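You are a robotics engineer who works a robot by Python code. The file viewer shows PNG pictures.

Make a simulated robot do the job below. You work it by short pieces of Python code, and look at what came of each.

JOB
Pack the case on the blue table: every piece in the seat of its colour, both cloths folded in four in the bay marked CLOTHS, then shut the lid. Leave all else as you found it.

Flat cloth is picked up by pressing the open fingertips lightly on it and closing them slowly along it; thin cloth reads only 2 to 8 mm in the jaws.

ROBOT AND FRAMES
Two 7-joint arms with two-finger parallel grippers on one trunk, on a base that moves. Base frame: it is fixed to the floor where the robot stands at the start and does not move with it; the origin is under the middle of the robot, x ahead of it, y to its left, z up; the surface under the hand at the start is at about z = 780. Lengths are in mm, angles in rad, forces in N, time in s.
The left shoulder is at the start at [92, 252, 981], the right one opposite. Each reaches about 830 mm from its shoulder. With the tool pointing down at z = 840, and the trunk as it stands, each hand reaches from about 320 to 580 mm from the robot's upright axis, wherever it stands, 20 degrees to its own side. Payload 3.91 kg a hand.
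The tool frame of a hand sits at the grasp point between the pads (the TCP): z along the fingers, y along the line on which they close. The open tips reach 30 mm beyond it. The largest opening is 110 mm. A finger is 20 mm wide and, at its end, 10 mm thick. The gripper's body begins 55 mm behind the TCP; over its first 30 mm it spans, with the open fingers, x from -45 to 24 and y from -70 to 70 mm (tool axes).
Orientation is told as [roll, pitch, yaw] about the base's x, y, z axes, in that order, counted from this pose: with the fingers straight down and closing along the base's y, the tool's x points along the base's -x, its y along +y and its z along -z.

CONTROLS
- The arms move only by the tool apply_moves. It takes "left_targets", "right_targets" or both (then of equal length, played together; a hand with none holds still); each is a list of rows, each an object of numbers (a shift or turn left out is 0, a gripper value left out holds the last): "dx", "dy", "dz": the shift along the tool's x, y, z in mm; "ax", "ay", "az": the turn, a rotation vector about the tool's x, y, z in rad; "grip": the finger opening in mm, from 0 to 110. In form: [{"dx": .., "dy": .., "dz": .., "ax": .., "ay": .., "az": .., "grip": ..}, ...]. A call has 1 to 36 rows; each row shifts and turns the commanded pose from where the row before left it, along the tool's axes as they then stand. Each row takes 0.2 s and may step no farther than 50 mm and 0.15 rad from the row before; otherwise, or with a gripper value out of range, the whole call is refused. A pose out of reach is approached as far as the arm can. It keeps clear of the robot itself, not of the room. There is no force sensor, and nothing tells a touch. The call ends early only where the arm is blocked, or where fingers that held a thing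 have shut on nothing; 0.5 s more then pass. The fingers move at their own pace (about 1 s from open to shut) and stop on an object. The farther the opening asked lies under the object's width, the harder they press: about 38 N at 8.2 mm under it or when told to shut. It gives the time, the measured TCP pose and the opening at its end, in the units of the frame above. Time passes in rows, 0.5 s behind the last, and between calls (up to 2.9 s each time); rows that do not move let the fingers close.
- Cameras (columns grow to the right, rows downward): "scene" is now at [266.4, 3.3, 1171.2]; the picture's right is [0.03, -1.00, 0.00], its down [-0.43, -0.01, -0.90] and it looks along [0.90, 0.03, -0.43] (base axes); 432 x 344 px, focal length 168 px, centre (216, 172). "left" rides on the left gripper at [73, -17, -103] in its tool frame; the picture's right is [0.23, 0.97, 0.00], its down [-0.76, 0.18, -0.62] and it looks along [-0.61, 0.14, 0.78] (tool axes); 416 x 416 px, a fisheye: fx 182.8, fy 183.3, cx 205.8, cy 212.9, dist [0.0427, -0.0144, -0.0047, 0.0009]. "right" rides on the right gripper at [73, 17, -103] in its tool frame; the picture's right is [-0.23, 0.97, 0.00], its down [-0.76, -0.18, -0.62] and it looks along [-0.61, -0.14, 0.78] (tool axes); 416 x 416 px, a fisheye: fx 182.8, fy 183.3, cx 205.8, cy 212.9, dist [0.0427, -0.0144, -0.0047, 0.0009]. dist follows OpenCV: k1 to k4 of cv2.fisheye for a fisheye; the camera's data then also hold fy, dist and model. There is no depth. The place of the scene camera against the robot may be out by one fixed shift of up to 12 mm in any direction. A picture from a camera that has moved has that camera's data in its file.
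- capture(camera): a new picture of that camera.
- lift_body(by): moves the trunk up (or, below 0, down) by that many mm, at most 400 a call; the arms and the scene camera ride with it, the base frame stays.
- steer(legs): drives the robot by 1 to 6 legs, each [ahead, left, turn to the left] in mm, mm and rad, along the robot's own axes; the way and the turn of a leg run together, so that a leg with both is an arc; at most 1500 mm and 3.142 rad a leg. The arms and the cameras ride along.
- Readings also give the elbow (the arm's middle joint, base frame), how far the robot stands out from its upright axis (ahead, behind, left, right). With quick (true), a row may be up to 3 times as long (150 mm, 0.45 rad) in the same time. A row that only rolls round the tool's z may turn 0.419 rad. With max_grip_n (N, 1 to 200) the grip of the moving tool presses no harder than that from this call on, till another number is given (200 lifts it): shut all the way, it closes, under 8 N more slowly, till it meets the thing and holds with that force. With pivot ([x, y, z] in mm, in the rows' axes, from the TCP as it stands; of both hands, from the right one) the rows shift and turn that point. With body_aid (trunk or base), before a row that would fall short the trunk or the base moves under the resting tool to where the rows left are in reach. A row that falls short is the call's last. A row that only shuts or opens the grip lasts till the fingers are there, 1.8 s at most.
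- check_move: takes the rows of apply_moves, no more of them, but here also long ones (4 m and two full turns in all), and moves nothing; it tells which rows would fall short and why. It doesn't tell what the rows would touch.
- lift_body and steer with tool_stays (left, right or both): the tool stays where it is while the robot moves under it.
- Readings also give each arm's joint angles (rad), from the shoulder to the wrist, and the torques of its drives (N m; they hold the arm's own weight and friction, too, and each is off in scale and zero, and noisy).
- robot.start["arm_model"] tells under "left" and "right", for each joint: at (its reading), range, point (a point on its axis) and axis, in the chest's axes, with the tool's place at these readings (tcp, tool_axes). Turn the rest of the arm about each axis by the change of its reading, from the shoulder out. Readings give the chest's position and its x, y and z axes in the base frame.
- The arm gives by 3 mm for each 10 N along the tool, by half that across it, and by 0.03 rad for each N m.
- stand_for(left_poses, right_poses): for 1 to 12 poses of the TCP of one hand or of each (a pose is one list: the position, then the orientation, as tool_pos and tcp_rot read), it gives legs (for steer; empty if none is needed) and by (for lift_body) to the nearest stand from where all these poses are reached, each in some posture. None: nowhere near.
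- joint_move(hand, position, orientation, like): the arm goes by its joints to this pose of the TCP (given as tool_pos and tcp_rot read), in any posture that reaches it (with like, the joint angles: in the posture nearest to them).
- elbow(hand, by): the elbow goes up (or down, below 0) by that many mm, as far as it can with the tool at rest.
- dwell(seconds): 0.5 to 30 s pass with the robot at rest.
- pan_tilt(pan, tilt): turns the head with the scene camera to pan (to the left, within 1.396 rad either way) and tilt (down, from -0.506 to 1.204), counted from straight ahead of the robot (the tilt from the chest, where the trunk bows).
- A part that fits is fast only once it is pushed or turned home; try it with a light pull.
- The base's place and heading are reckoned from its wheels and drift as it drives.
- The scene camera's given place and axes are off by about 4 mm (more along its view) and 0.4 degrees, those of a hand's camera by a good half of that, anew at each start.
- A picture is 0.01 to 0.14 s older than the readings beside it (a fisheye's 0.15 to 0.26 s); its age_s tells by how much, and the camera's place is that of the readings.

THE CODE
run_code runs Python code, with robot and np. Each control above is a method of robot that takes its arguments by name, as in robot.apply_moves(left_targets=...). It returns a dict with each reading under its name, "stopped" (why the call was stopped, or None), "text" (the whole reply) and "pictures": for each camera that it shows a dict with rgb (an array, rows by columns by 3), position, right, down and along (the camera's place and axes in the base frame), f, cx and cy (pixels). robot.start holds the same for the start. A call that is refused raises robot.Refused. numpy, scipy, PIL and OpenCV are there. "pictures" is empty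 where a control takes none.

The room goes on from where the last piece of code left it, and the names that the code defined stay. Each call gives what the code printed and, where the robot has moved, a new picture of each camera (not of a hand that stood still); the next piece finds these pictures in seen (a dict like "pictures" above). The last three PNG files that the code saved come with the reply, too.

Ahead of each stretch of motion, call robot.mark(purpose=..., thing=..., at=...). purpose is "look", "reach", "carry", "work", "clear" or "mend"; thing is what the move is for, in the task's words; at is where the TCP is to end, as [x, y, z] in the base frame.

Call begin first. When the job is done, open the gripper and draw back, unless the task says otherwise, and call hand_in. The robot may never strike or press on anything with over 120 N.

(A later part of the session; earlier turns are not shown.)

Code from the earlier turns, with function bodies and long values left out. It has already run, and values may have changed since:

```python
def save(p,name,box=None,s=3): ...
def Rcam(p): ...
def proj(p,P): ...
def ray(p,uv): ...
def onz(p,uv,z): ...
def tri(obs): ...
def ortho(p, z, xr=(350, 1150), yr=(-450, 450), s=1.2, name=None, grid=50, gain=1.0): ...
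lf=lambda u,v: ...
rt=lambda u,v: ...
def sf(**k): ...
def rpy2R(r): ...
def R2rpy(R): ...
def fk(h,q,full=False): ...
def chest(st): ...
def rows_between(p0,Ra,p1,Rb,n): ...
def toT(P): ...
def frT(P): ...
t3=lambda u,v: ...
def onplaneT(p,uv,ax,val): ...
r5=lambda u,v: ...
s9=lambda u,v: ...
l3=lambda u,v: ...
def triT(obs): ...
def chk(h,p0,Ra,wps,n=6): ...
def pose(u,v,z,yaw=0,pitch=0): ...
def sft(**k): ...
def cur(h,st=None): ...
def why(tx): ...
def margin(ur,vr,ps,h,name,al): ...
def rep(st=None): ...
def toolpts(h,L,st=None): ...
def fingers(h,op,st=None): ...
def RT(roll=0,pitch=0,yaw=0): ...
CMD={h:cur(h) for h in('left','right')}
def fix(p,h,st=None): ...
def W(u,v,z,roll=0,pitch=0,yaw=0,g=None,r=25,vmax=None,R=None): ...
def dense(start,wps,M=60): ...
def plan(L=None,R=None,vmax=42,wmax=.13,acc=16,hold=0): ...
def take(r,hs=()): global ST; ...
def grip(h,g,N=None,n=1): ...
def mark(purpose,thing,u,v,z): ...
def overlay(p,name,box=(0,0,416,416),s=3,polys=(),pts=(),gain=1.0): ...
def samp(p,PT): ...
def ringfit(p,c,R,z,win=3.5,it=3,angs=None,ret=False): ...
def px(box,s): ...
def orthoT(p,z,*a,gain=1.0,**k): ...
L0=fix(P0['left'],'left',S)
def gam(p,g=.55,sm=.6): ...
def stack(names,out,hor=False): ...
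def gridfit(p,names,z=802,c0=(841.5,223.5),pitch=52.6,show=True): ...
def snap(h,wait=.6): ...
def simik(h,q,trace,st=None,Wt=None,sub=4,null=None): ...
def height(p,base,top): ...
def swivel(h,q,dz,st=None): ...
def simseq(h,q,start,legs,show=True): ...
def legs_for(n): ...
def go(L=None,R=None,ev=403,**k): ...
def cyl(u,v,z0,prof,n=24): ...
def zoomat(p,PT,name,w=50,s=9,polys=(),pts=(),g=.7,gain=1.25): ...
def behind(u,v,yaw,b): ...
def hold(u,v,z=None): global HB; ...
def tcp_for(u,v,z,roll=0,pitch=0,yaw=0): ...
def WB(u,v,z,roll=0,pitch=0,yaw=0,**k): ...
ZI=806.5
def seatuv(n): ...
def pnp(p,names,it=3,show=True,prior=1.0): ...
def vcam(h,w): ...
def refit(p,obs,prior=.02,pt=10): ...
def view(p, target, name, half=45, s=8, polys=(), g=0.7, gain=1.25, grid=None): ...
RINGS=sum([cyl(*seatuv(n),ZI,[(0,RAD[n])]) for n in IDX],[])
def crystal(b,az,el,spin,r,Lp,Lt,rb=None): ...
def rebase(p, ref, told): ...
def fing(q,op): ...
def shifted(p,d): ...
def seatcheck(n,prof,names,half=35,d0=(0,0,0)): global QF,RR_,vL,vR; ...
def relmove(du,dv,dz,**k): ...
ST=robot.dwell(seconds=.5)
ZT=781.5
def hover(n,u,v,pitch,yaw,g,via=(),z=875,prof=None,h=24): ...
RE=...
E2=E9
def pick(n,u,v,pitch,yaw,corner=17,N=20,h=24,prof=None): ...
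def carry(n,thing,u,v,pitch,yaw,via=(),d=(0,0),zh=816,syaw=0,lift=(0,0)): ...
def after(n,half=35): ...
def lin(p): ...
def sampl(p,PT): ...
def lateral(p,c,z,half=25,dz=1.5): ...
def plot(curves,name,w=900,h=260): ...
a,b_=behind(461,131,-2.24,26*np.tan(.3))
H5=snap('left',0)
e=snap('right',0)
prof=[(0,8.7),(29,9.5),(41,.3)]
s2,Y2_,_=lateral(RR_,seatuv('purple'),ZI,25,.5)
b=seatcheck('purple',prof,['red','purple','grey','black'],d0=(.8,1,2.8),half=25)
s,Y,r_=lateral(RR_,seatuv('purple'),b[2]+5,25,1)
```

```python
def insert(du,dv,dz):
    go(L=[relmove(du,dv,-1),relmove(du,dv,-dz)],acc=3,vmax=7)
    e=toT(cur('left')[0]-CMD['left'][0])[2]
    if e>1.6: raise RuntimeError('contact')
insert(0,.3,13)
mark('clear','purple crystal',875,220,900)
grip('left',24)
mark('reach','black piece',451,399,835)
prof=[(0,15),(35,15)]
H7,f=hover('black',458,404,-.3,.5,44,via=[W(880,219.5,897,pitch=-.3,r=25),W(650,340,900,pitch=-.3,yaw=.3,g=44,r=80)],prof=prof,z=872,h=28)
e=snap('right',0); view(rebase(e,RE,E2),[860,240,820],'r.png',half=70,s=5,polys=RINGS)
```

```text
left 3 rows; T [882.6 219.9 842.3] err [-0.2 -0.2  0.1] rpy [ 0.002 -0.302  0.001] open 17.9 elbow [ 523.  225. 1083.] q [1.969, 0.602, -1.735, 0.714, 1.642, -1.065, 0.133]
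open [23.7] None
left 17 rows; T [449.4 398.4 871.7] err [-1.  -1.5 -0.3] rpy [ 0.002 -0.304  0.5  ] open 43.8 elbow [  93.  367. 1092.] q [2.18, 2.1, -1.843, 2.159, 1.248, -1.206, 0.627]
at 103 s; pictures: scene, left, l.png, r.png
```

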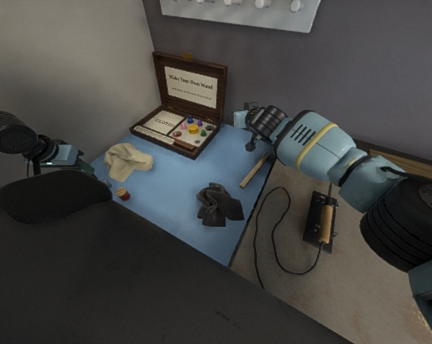

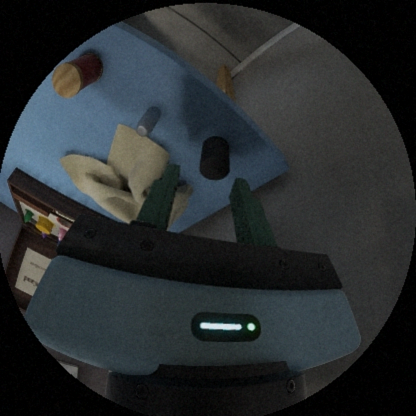

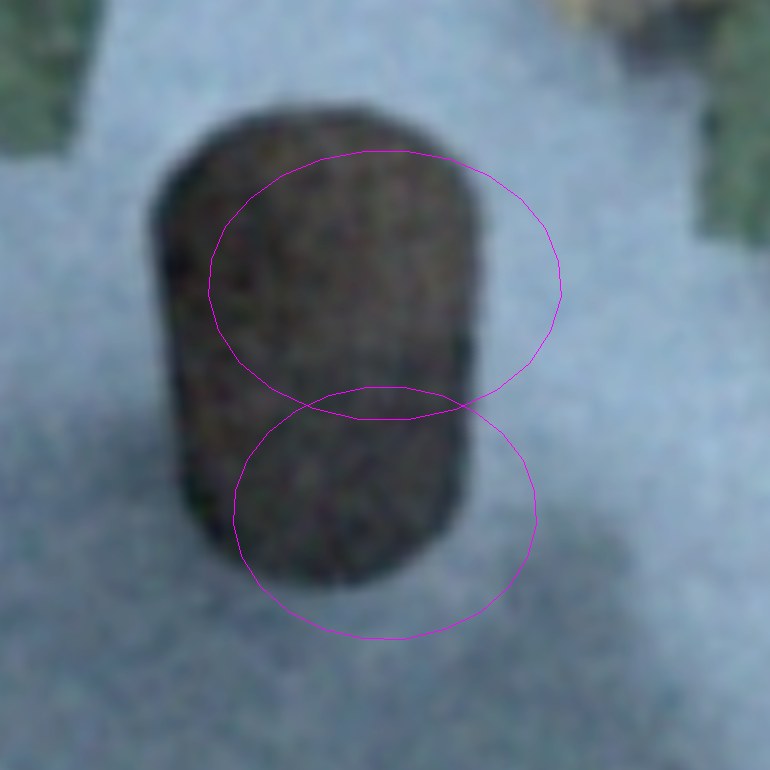

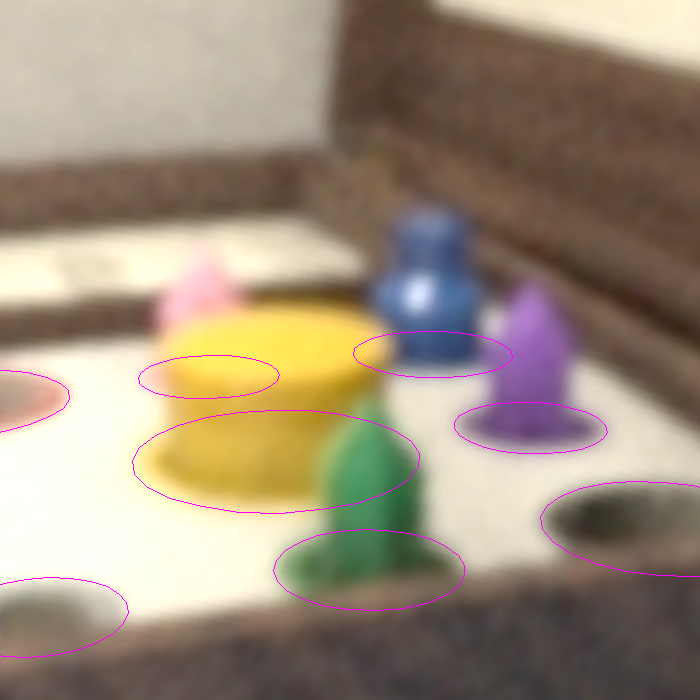

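```python
prof=[(0,14.3),(36,14.3)]
H8=pick('black piece',459.1,412.8,-.3,.5,prof=prof,h=31,N=25,corner=23.5)
carry('black','black piece',459.1,412.8,-.3,.5,via=[WB(640,330,868,pitch=-.3,yaw=.25,r=80)],d=(0,0),zh=816)
b=seatcheck('black',prof,['red','grey','black'],d0=(.5,1,2.5),half=32)
s,Y,r_=lateral(RR_,seatuv('black'),b[2]+9,30); s2,Y2_,_=lateral(RR_,seatuv('black')+[2,4],ZI,30,.5); plot([('piece',s,Y),('ring',s2,Y2_)],'l3.png'); print(r_)
```

```text
left 4 rows; T [449.9 406.7 836.1] err [-0.8 -1.5 -0.5] rpy [ 0.004 -0.302  0.499] open 43.8 elbow [ 100.  370. 1088.] q [2.187, 2.077, -1.958, 2.101, 1.192, -1.108, 0.625]
open [27.5] None
base in tool [ 5.7  0.  55.4]
left 18 rows; T [879.7 168.  869.7] err [-0.5 -0.9 -0.9] rpy [ 0.005 -0.298 -0.002] open 27.5 elbow [ 524.  225. 1097.] q [2.007, 0.602, -1.695, 0.883, 1.538, -1.133, 0.314]
pnp shift [ 0.3 -0.4  0.1] rot [0.005 0.004 0.004] rms 0.11 [('red', np.float64(-0.1)), ('grey', np.float64(-0.2)), ('black', np.float64(-0.3))]
base [891.1 169.1 817.6] seat [891.2 168.8] diff [ 0.1 -0.3]
[ 0.861 -0.508  0.   ]
at 109 s; pictures: scene, left, p.png, l2.png, l3.png
```

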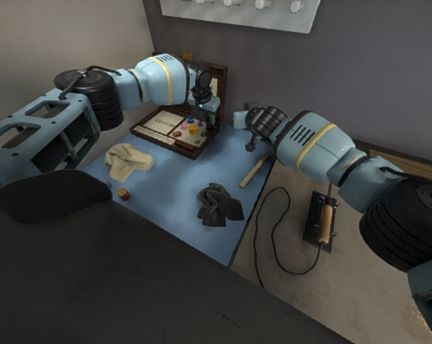

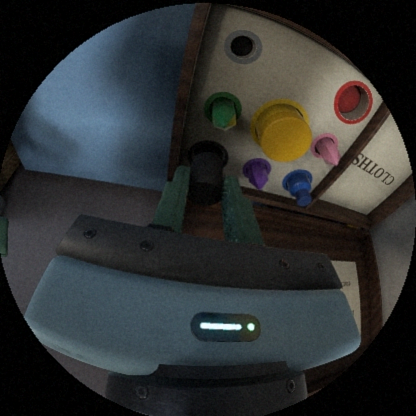

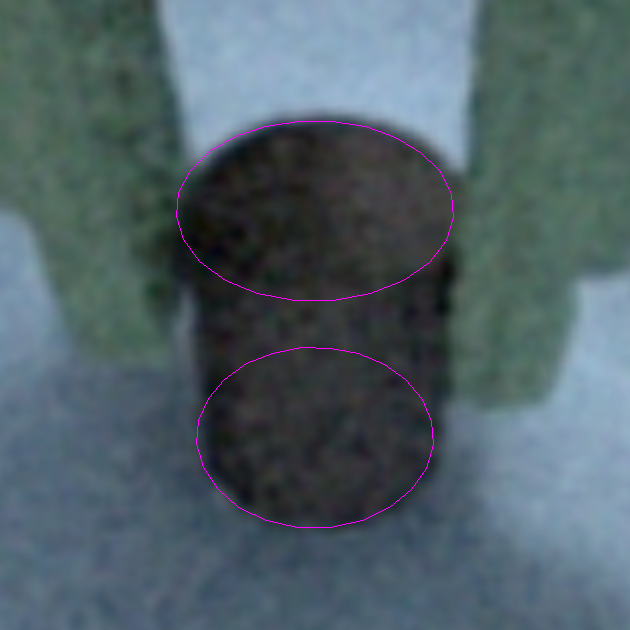

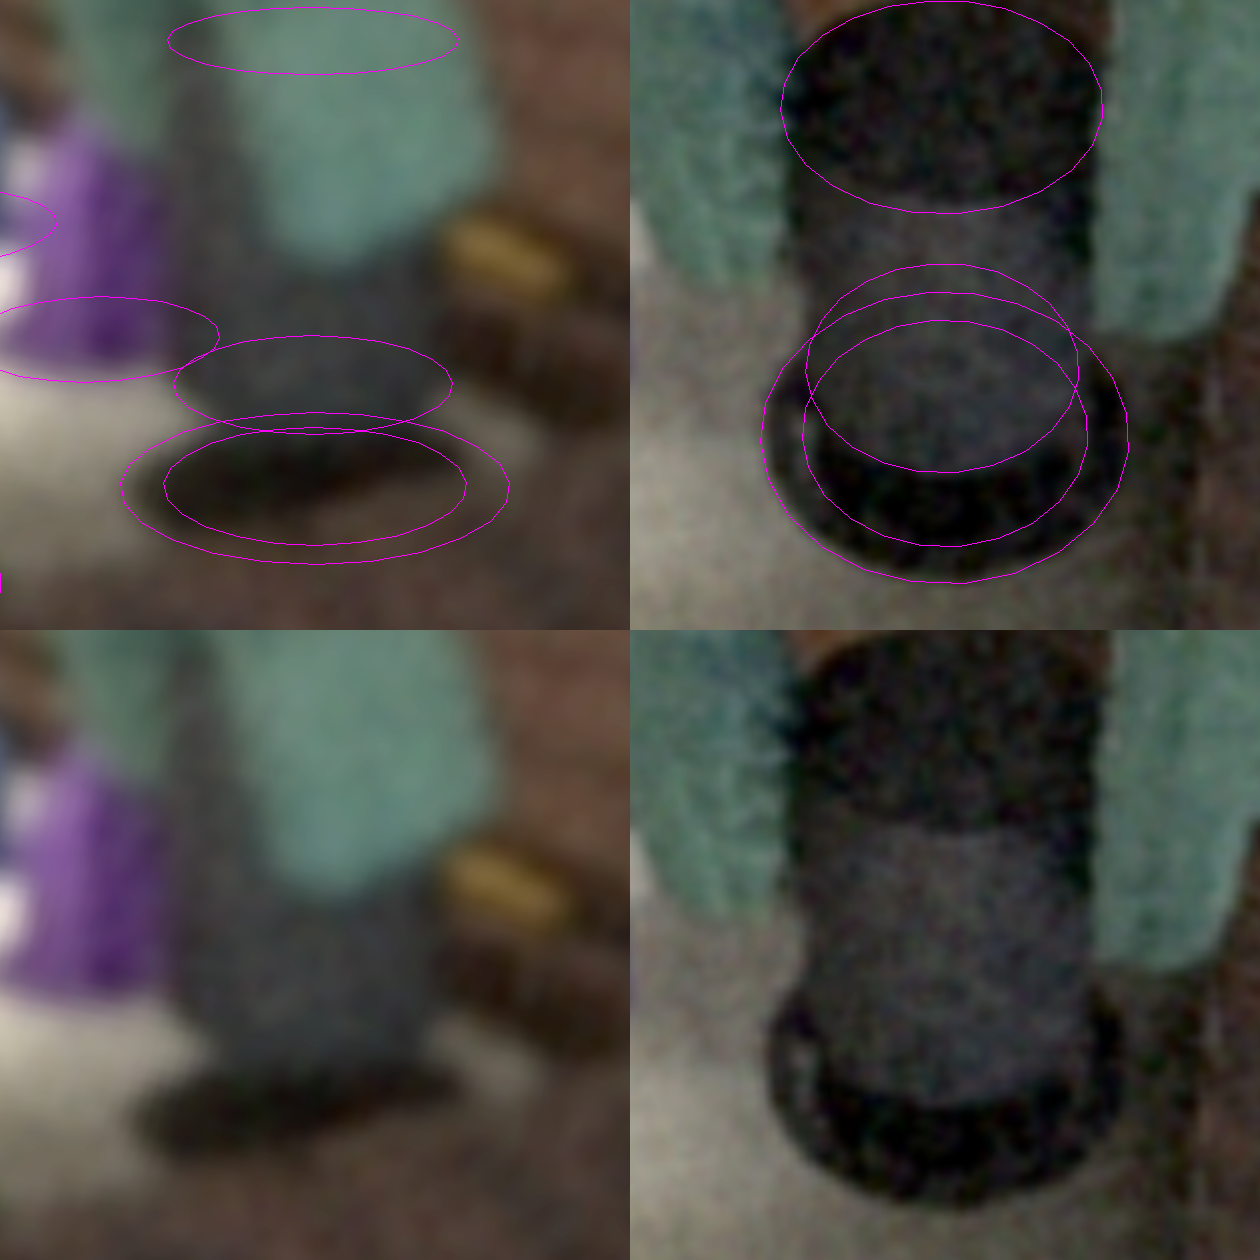

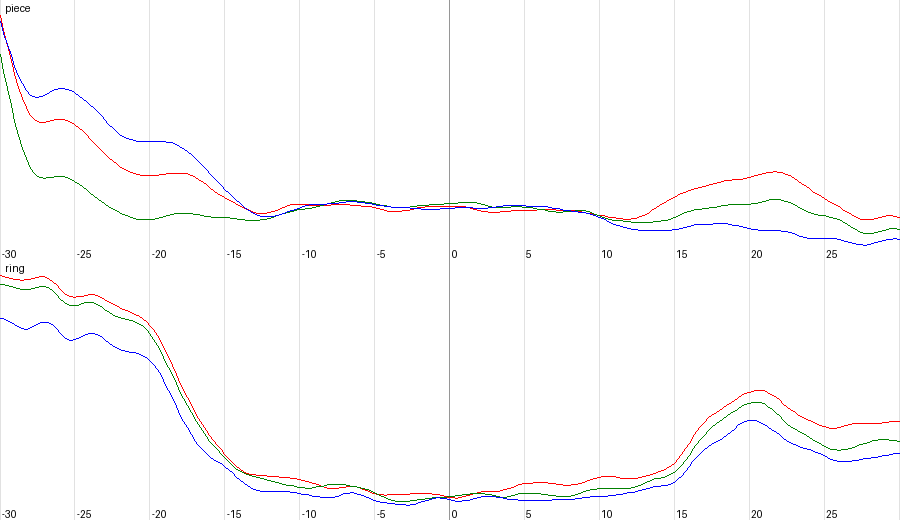

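```python
go(L=[relmove(.4,-.2,-15)],acc=4,vmax=8,hold=1)
b=seatcheck('black',prof,['red','grey','black'],d0=(.8,.6,2.5),half=32)
```

```text
left 4 rows; T [880.6 167.4 855. ] err [-0.  -1.3 -0.6] rpy [ 0.004 -0.297 -0.002] open 27.5 elbow [ 525.  221. 1089.] q [1.979, 0.59, -1.691, 0.86, 1.532, -1.112, 0.307]
pnp shift [-0.8  0.6  2.5] rot [0.007 0.005 0.004] rms 0.16 [('red', np.float64(-0.1)), ('grey', np.float64(-0.2)), ('black', np.float64(-0.1))]
base [891.1 169.2 805.3] seat [891.2 168.8] diff [ 0.1 -0.3]
at 110 s; pictures: scene, left, l2.png
```

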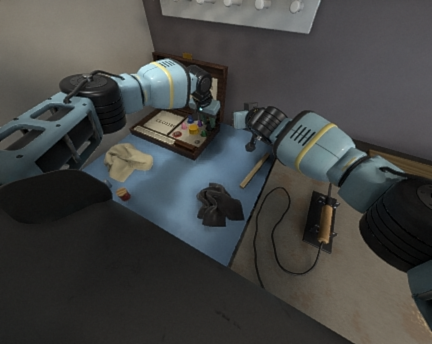

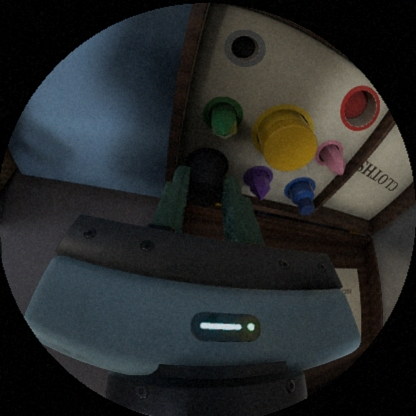

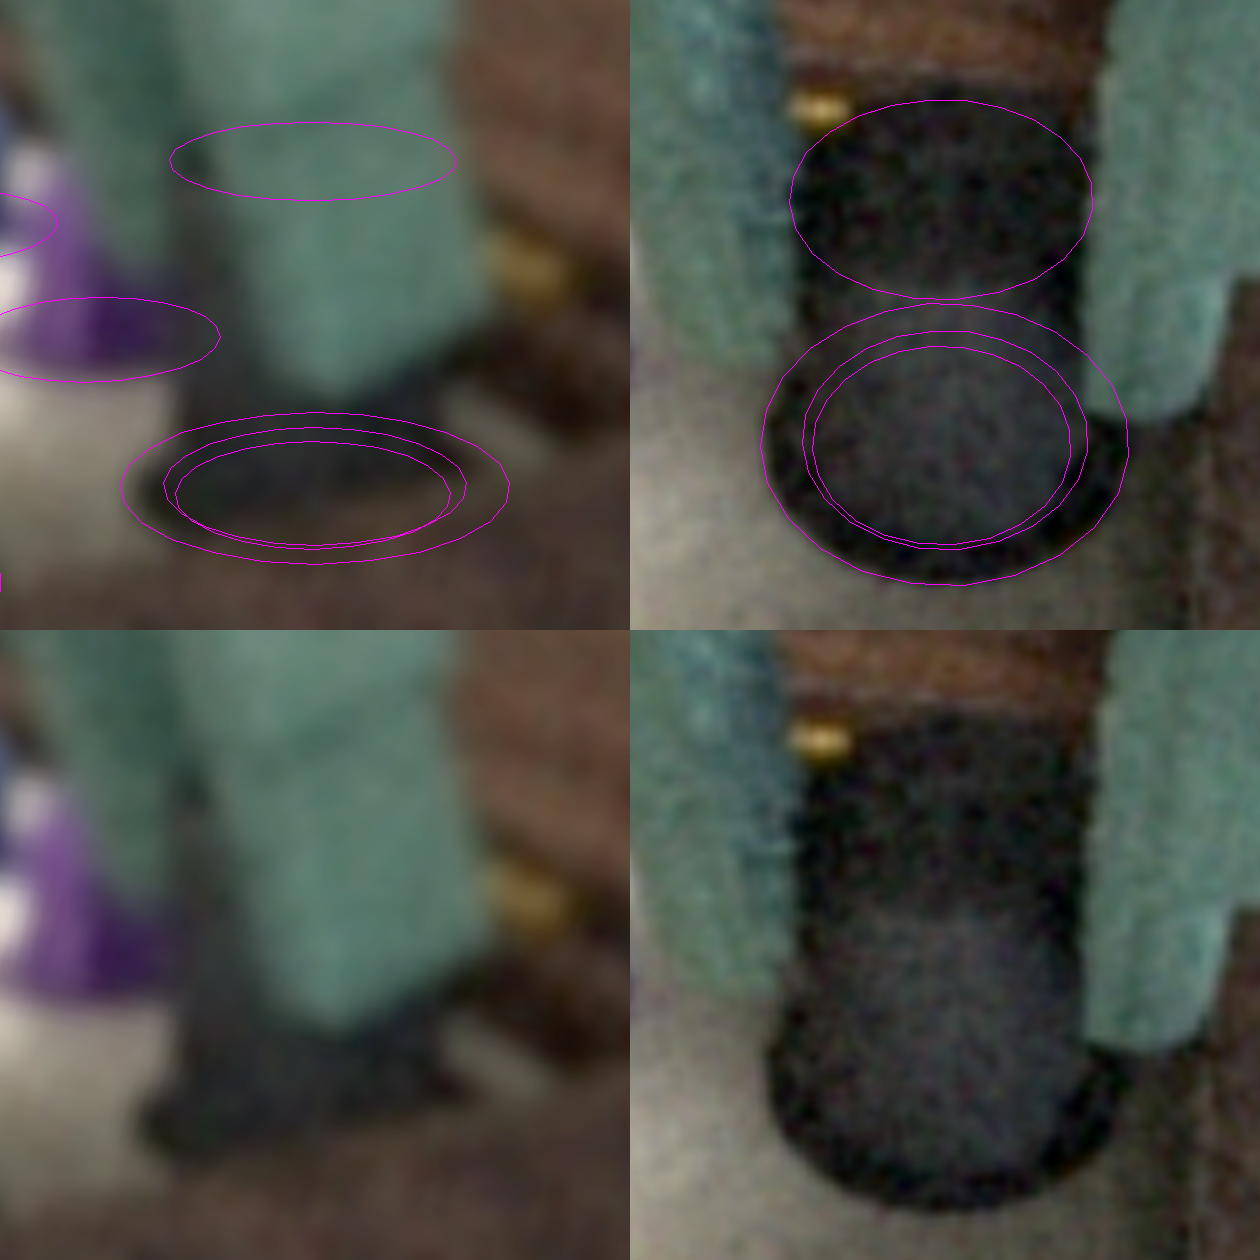

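```python
insert(0,0,8.5)
mark('clear','black piece',872,168,905)
grip('left',33)
mark('reach','red spool',458,251,836)
prof=[(0,16),(40,16)]
H9,f=hover('red',462,252,-.1,0,48,via=[W(878,168,903,pitch=-.3,r=25),W(640,235,900,pitch=-.2,g=48,r=80)],prof=prof,z=868,h=30)
e=snap('right',0); view(rebase(e,RE,E2),[860,220,820],'r.png',half=70,s=5,polys=RINGS)
```

```text
left 2 rows; T [880.3 168.3 847.2] err [-0.3 -0.4  0.1] rpy [ 0.003 -0.298 -0.002] open 27.5 elbow [ 526.  220. 1088.] q [1.984, 0.585, -1.731, 0.852, 1.562, -1.084, 0.304]
open [32.6] None
left 16 rows; T [458.5 250.8 867.7] err [-0.5 -1.2 -0.3] rpy [ 0.002 -0.105  0.003] open 47.7 elbow [ 169.  391. 1105.] q [2.119, 1.861, -1.847, 2.414, 1.33, -1.344, 0.59]
at 115 s; pictures: scene, left, l.png, r.png
```

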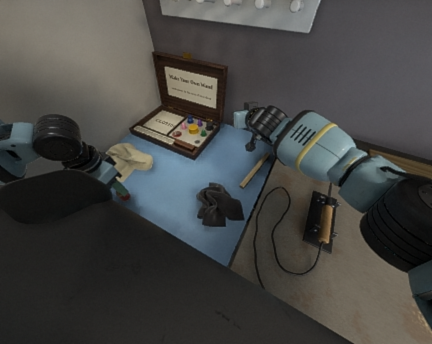

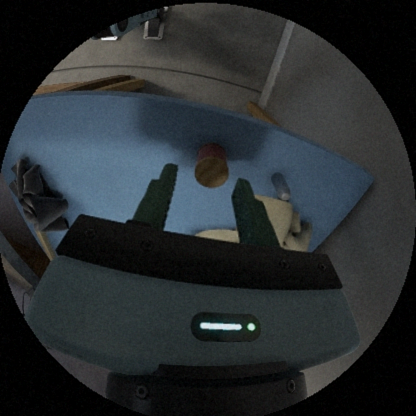

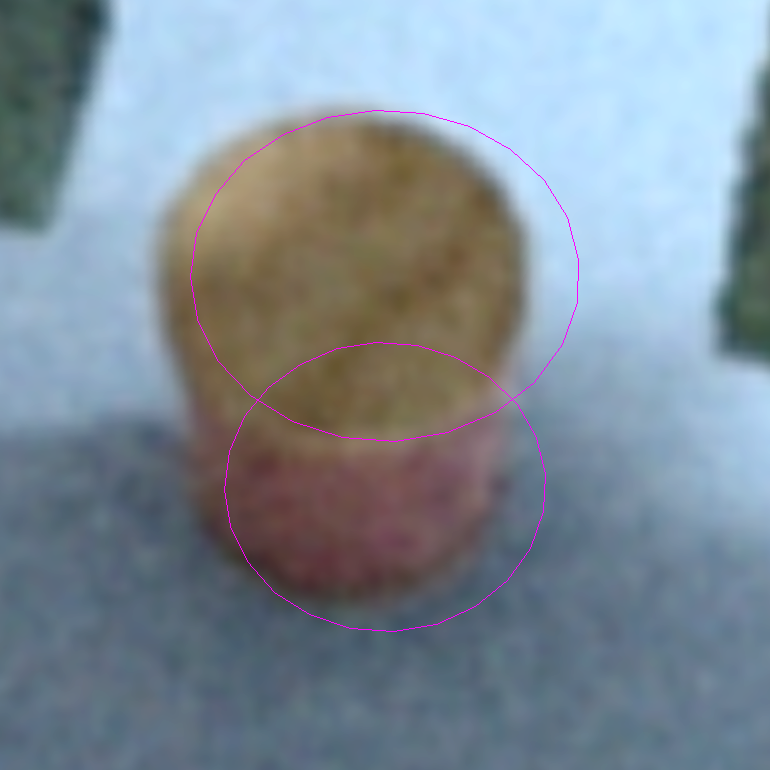

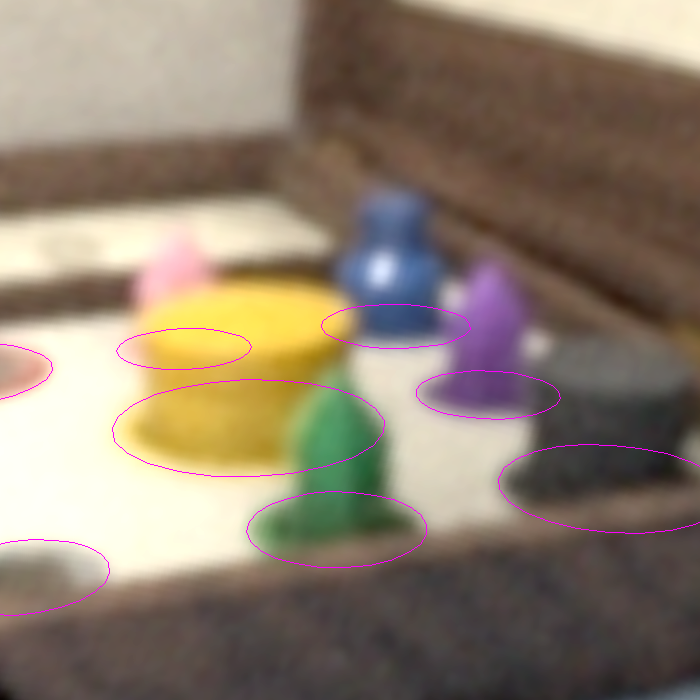

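```python
prof=[(0,15.3),(38,15.3)]
H10=pick('red spool',463.5,256.5,-.1,0,prof=prof,h=30,N=25,corner=20)
carry('red','red spool',463.5,256.5,-.1,0,d=(0,0),zh=816,lift=(5,0))
b=seatcheck('red',prof,['red','grey','yellow','green','black'],d0=(0,.5,2),half=35)
s,Y,r_=lateral(RR_,seatuv('red'),b[2]+6,30); s2,Y2_,_=lateral(RR_,seatuv('red'),ZI,30,.5); plot([('piece',s,Y),('ring',s2,Y2_)],'l3.png'); print(r_)
```

```text
left 4 rows; T [459.6 255.3 831.5] err [-0.9 -1.2 -0.8] rpy [ 0.002 -0.103  0.001] open 47.7 elbow [ 176.  393. 1103.] q [2.08, 1.833, -1.941, 2.368, 1.243, -1.239, 0.599]
open [30.7] None
base in tool [ 1.4  0.  50.4]
left 14 rows; T [783.  272.4 866. ] err [-0.1 -0.7 -0.3] rpy [ 0.    -0.098  0.002] open 30.7 elbow [ 462.  306. 1109.] q [2.063, 0.909, -1.772, 1.117, 1.635, -1.29, 0.216]
pnp shift [-2.3 -0.6  1.1] rot [0.001 0.01  0.004] rms 0.11 [('red', np.float64(-0.2)), ('grey', np.float64(-0.1)), ('green', np.float64(-0.2)), ('black', np.float64(-0.5))]
base [783.8 272.4 818.7] seat [786.8 273.2] diff [3.1 0.7]
[ 0.997 -0.082  0.   ]
at 120 s; pictures: scene, left, p.png, l2.png, l3.png
```

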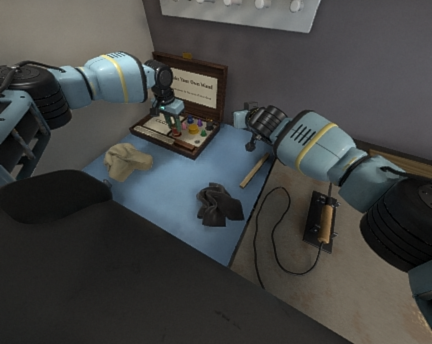

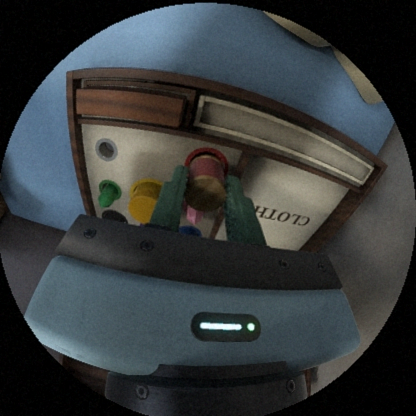

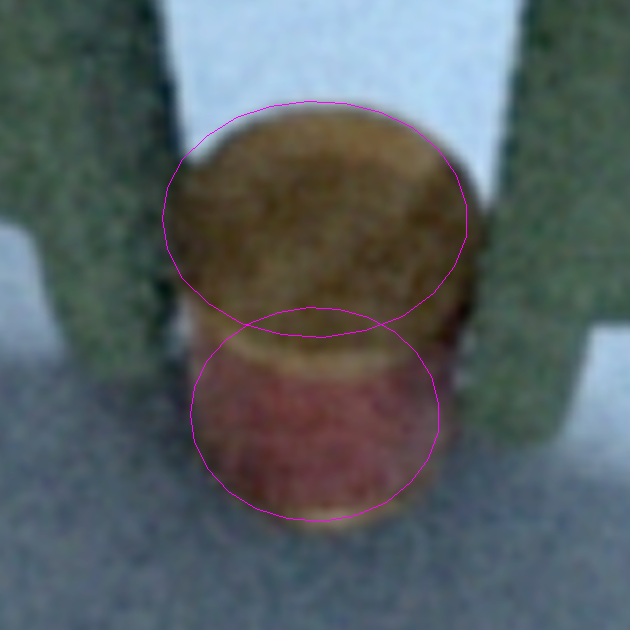

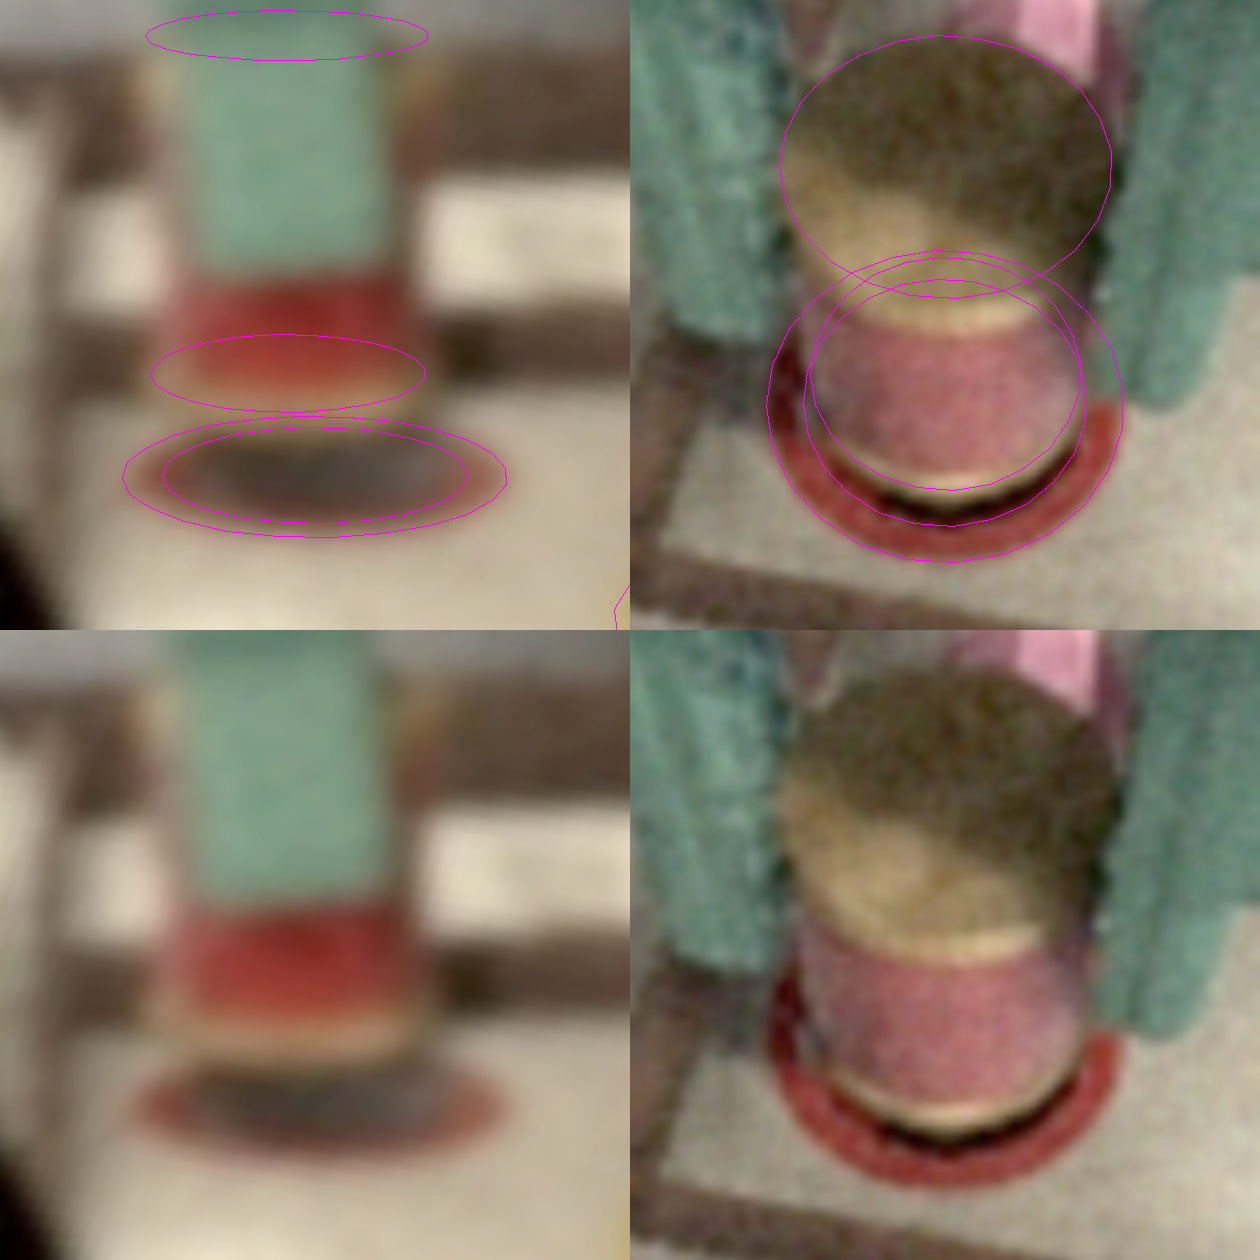

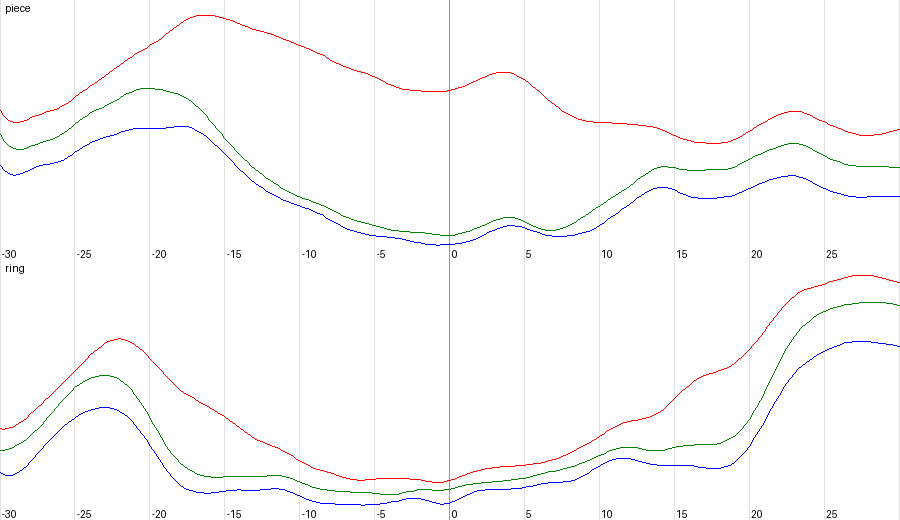

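```python
prof=[(0,15.8),(38,15.8)]
go(L=[relmove(3,1,-8.5)],acc=4,hold=2)
b=seatcheck('red',prof,['red','grey','yellow','green','black'],d0=(-2,0,3),half=32)
```

```text
left 4 rows; T [785.4 273.5 857.3] err [-0.8 -0.6 -0.5] rpy [ 0.    -0.098  0.002] open 30.7 elbow [ 465.  302. 1105.] q [2.042, 0.895, -1.768, 1.091, 1.637, -1.276, 0.202]
pnp shift [ 0.5 -0.8  0.3] rot [0.001 0.008 0.004] rms 0.16 [('red', np.float64(-0.1)), ('grey', np.float64(-0.1)), ('green', np.float64(-0.2))]
base [787.2 272.8 810.3] seat [786.8 273.2] diff [-0.3  0.4]
at 121 s; pictures: scene, left, l2.png
```

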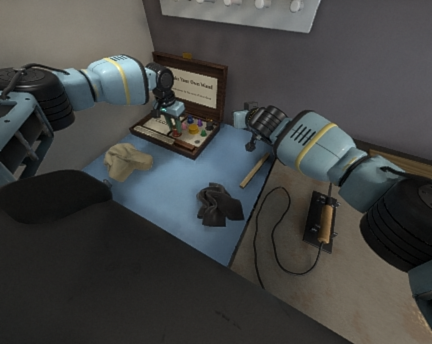

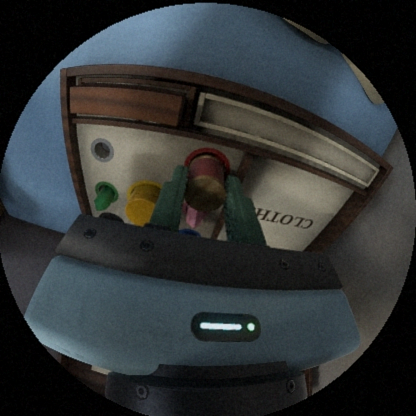

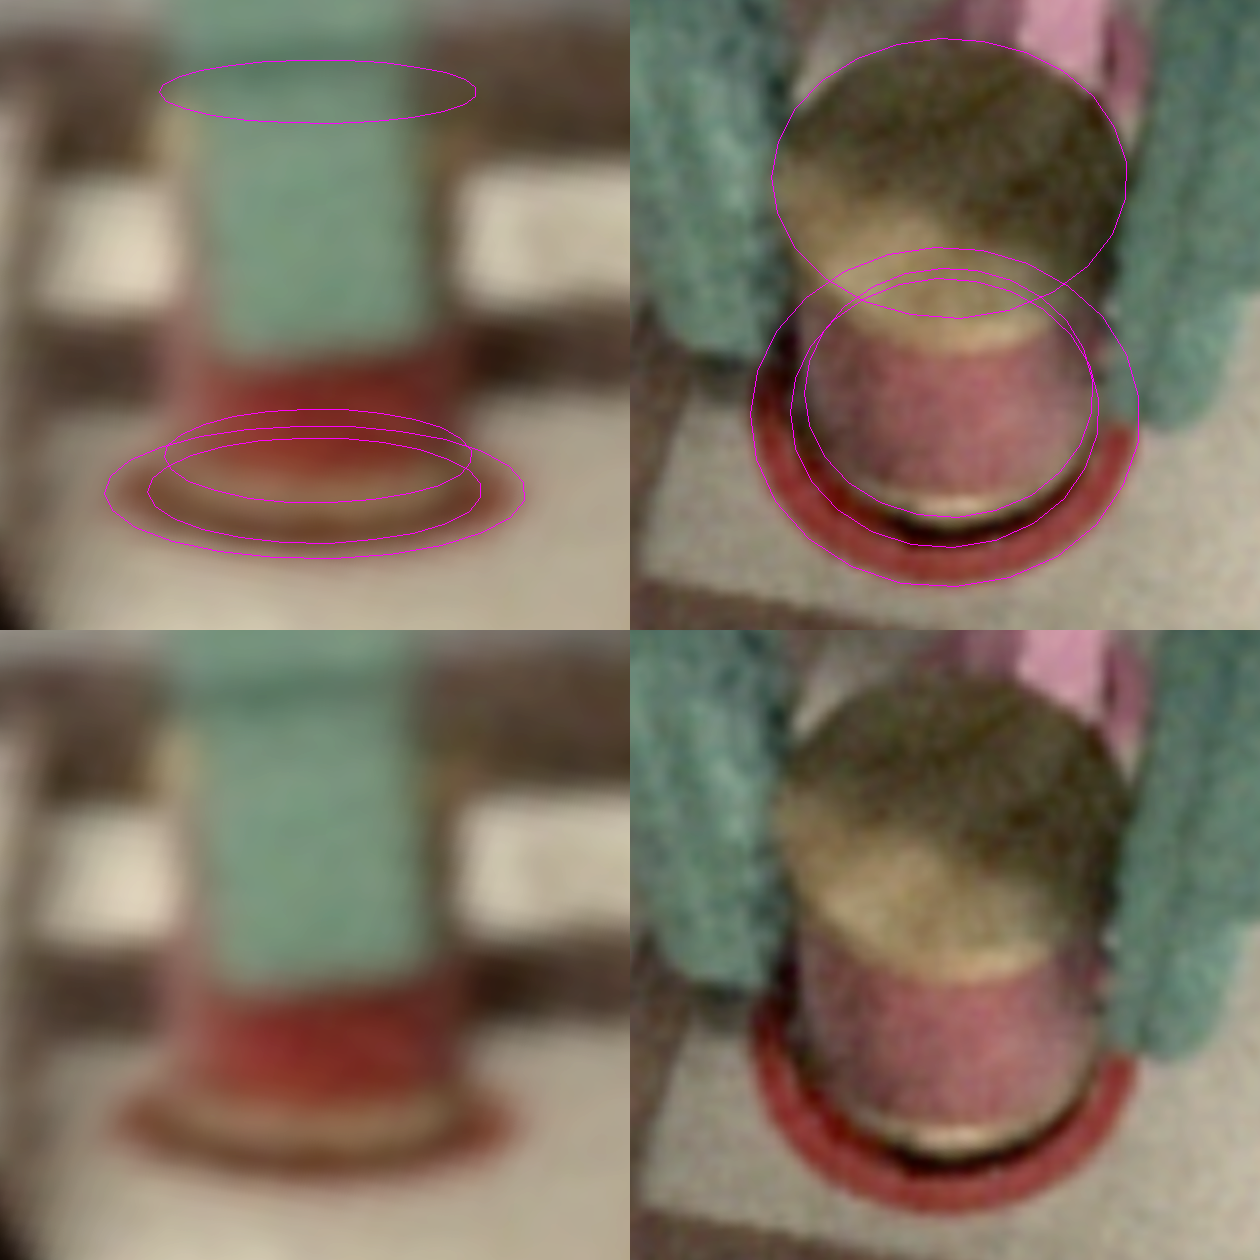

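```python
insert(0,.6,13.5)
mark('clear','red spool',780,274,900)
grip('left',37)
prof=[(0,6.5),(30,7),(42,.3)]
for nm,p_ in(('a',H8),('b',H10)): view(p_,[469,336,ZT+20],nm+'.png',half=30,s=10,polys=cyl(469,336,ZT,prof),g=.8,gain=1.6); print(toT(p_['position']))
stack(['a.png','b.png'],'l.png',True)
orthoT(gam(L0,.8,.3),ZT+32,(445,485),(310,350),14,'l2.png',gain=1.6,grid=10)
```

```text
left 3 rows; T [786.  274.1 843.9] err [-0.2 -0.7 -0.4] rpy [ 0.    -0.098  0.003] open 30.7 elbow [ 466.  301. 1098.] q [2.014, 0.887, -1.765, 1.072, 1.635, -1.253, 0.195]
open [36.2] None
[370.371 343.925 912.81 ]
[377.008 238.258 926.766]
at 123 s; pictures: scene, left, l.png, l2.png
```

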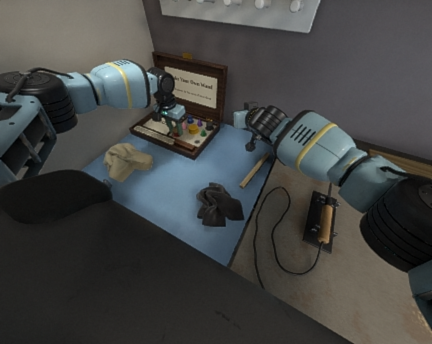

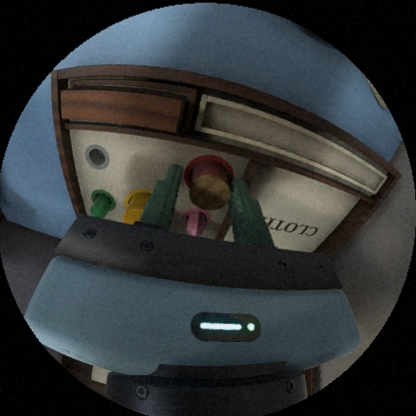

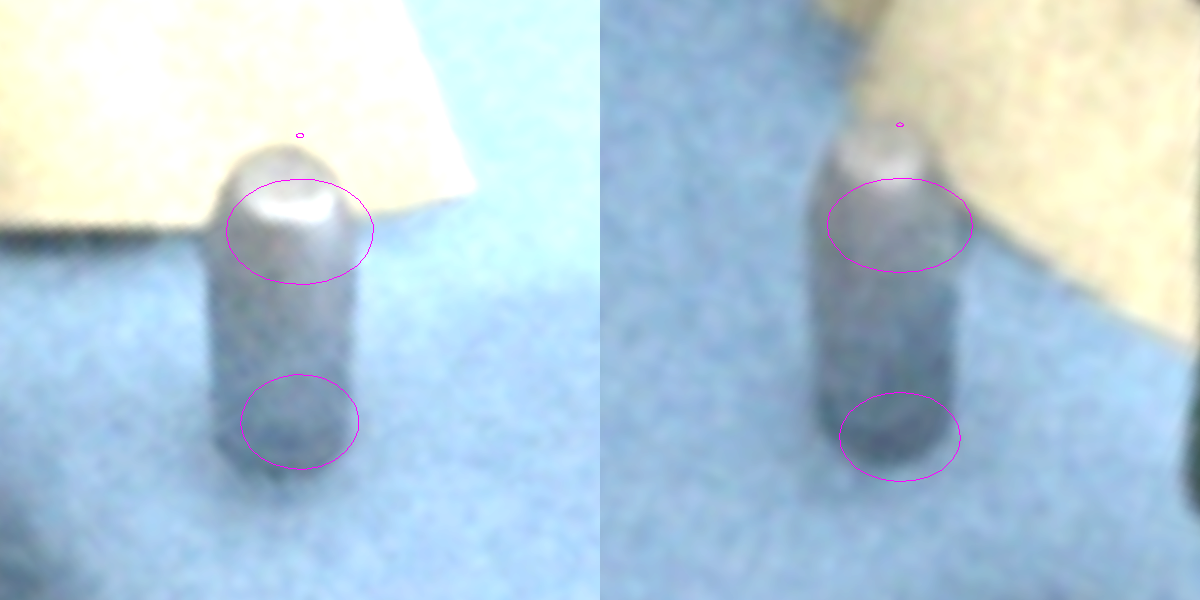

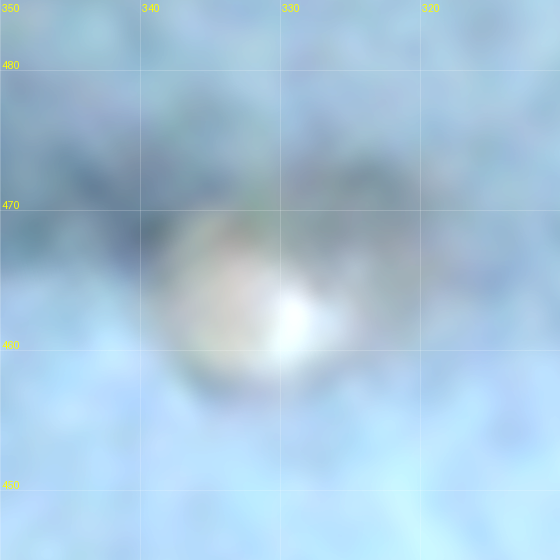

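```python
mark('reach','grey tip',467,338,830)
prof=[(0,7.2),(29,7.2),(39,4)]
H11,f=hover('grey',469,338,-.1,.2,30,via=[W(785,274.5,897,pitch=-.1,r=25)],prof=prof,z=868,h=24)
e=snap('right',0); view(rebase(e,RE,E2),[830,220,820],'r.png',half=80,s=5,polys=RINGS)
```

```text
left 13 rows; T [465.9 336.3 867.9] err [-0.8 -1.2 -0.1] rpy [ 0.001 -0.097  0.198] open 31.4 elbow [ 147.  386. 1100.] q [2.154, 1.929, -1.829, 2.182, 1.396, -1.354, 0.482]
at 125 s; pictures: scene, left, l.png, r.png
```

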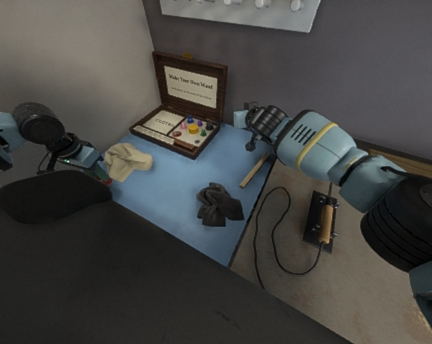

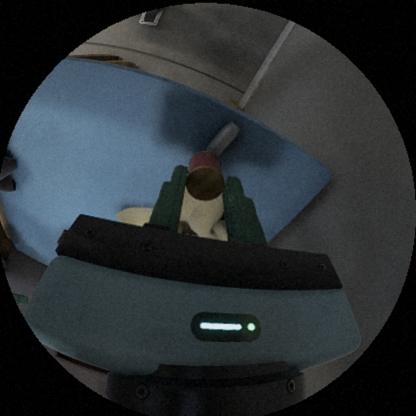

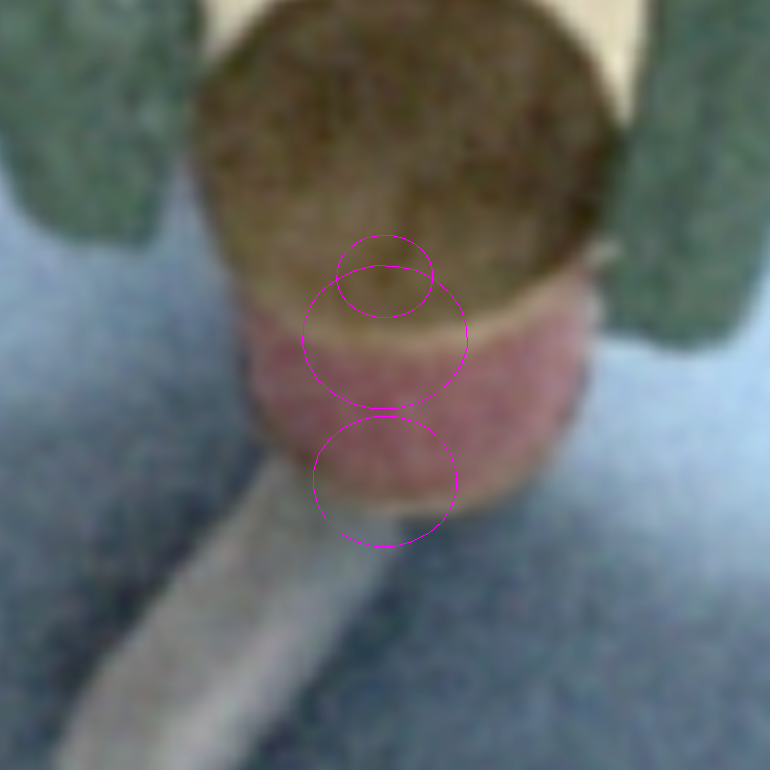

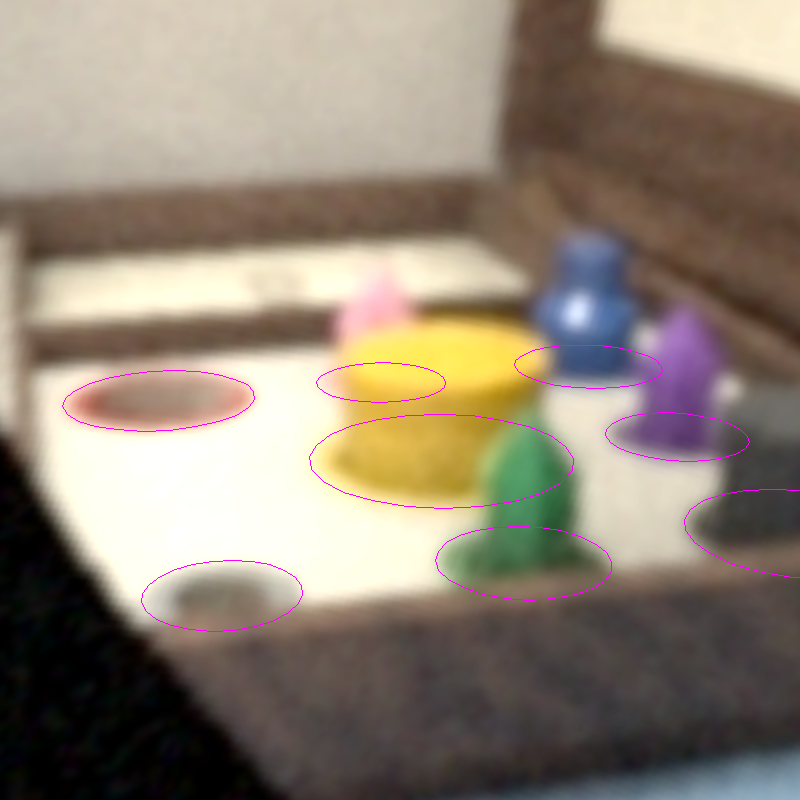

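```python
mark('mend','red spool',783,273,866)
grip('left',0,N=20)
H12=snap('left',0)
orthoT(gam(H11,.7),ZT+7,(400,500),(300,400),6,'a.png',gain=1.5,grid=10); orthoT(gam(H12,.7),ZT+7,(400,500),(300,400),6,'b.png',gain=1.5,grid=10); stack(['a.png','b.png'],'l.png',True)
overlay(gam(H10,.6,.4),'a.png',(175,135,245,215),8,gain=1.4); overlay(gam(H12,.6,.4),'b.png',(175,135,245,215),8,gain=1.4); stack(['a.png','b.png'],'l2.png',True)
```

```text
open [30.7] None
at 126 s; pictures: scene, l.png, l2.png
```

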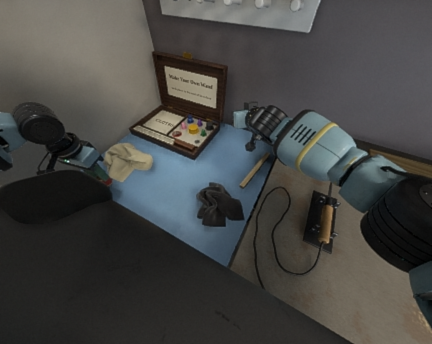

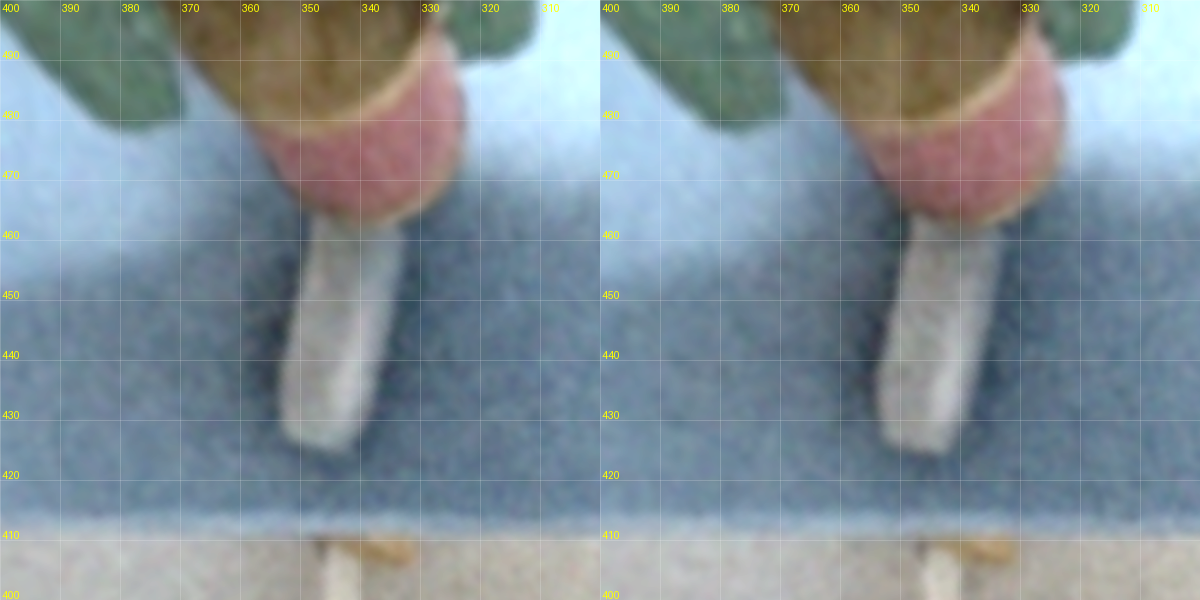

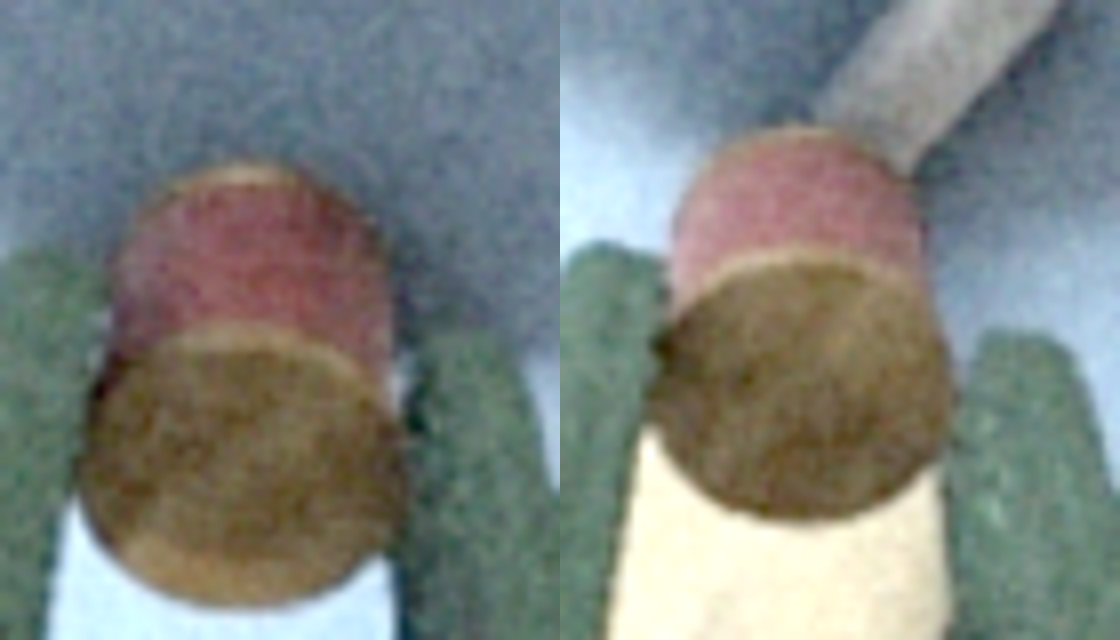

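```python
HB=np.array([1.4,0,50.4])+np.array([1.2,0,12])
prof=[(0,15.8),(38,15.8)]
su,sv=seatuv('red')+[2.5,1.2]
mark('mend','red spool',*tcp_for(su,sv,795,pitch=-.1))
t=toT(CMD['left'][0])
go(L=[W(t[0]+10,t[1],912,pitch=-.1,yaw=.2),WB(su,sv,852,pitch=-.1),WB(su,sv,818,pitch=-.1)],hold=2)
b=seatcheck('red',prof,['red','grey','yellow','green','black'],d0=(-2,0,3),half=42)
```

```text
left 13 rows; T [785.2 273.6 880.3] err [-0.5 -0.8 -0. ] rpy [ 0.003 -0.101  0.003] open 30.7 elbow [ 462.  306. 1113.] q [2.077, 0.911, -1.747, 1.115, 1.625, -1.321, 0.216]
pnp shift [ 0.2  0.  -0.3] rot [-0.     0.009  0.003] rms 0.11 [('red', np.float64(-0.2)), ('grey', np.float64(-0.1)), ('green', np.float64(-0.2)), ('black', np.float64(-0.4))]
base [786.6 273.8 820.6] seat [786.8 273.2] diff [ 0.3 -0.6]
at 129 s; pictures: scene, left, l2.png
```

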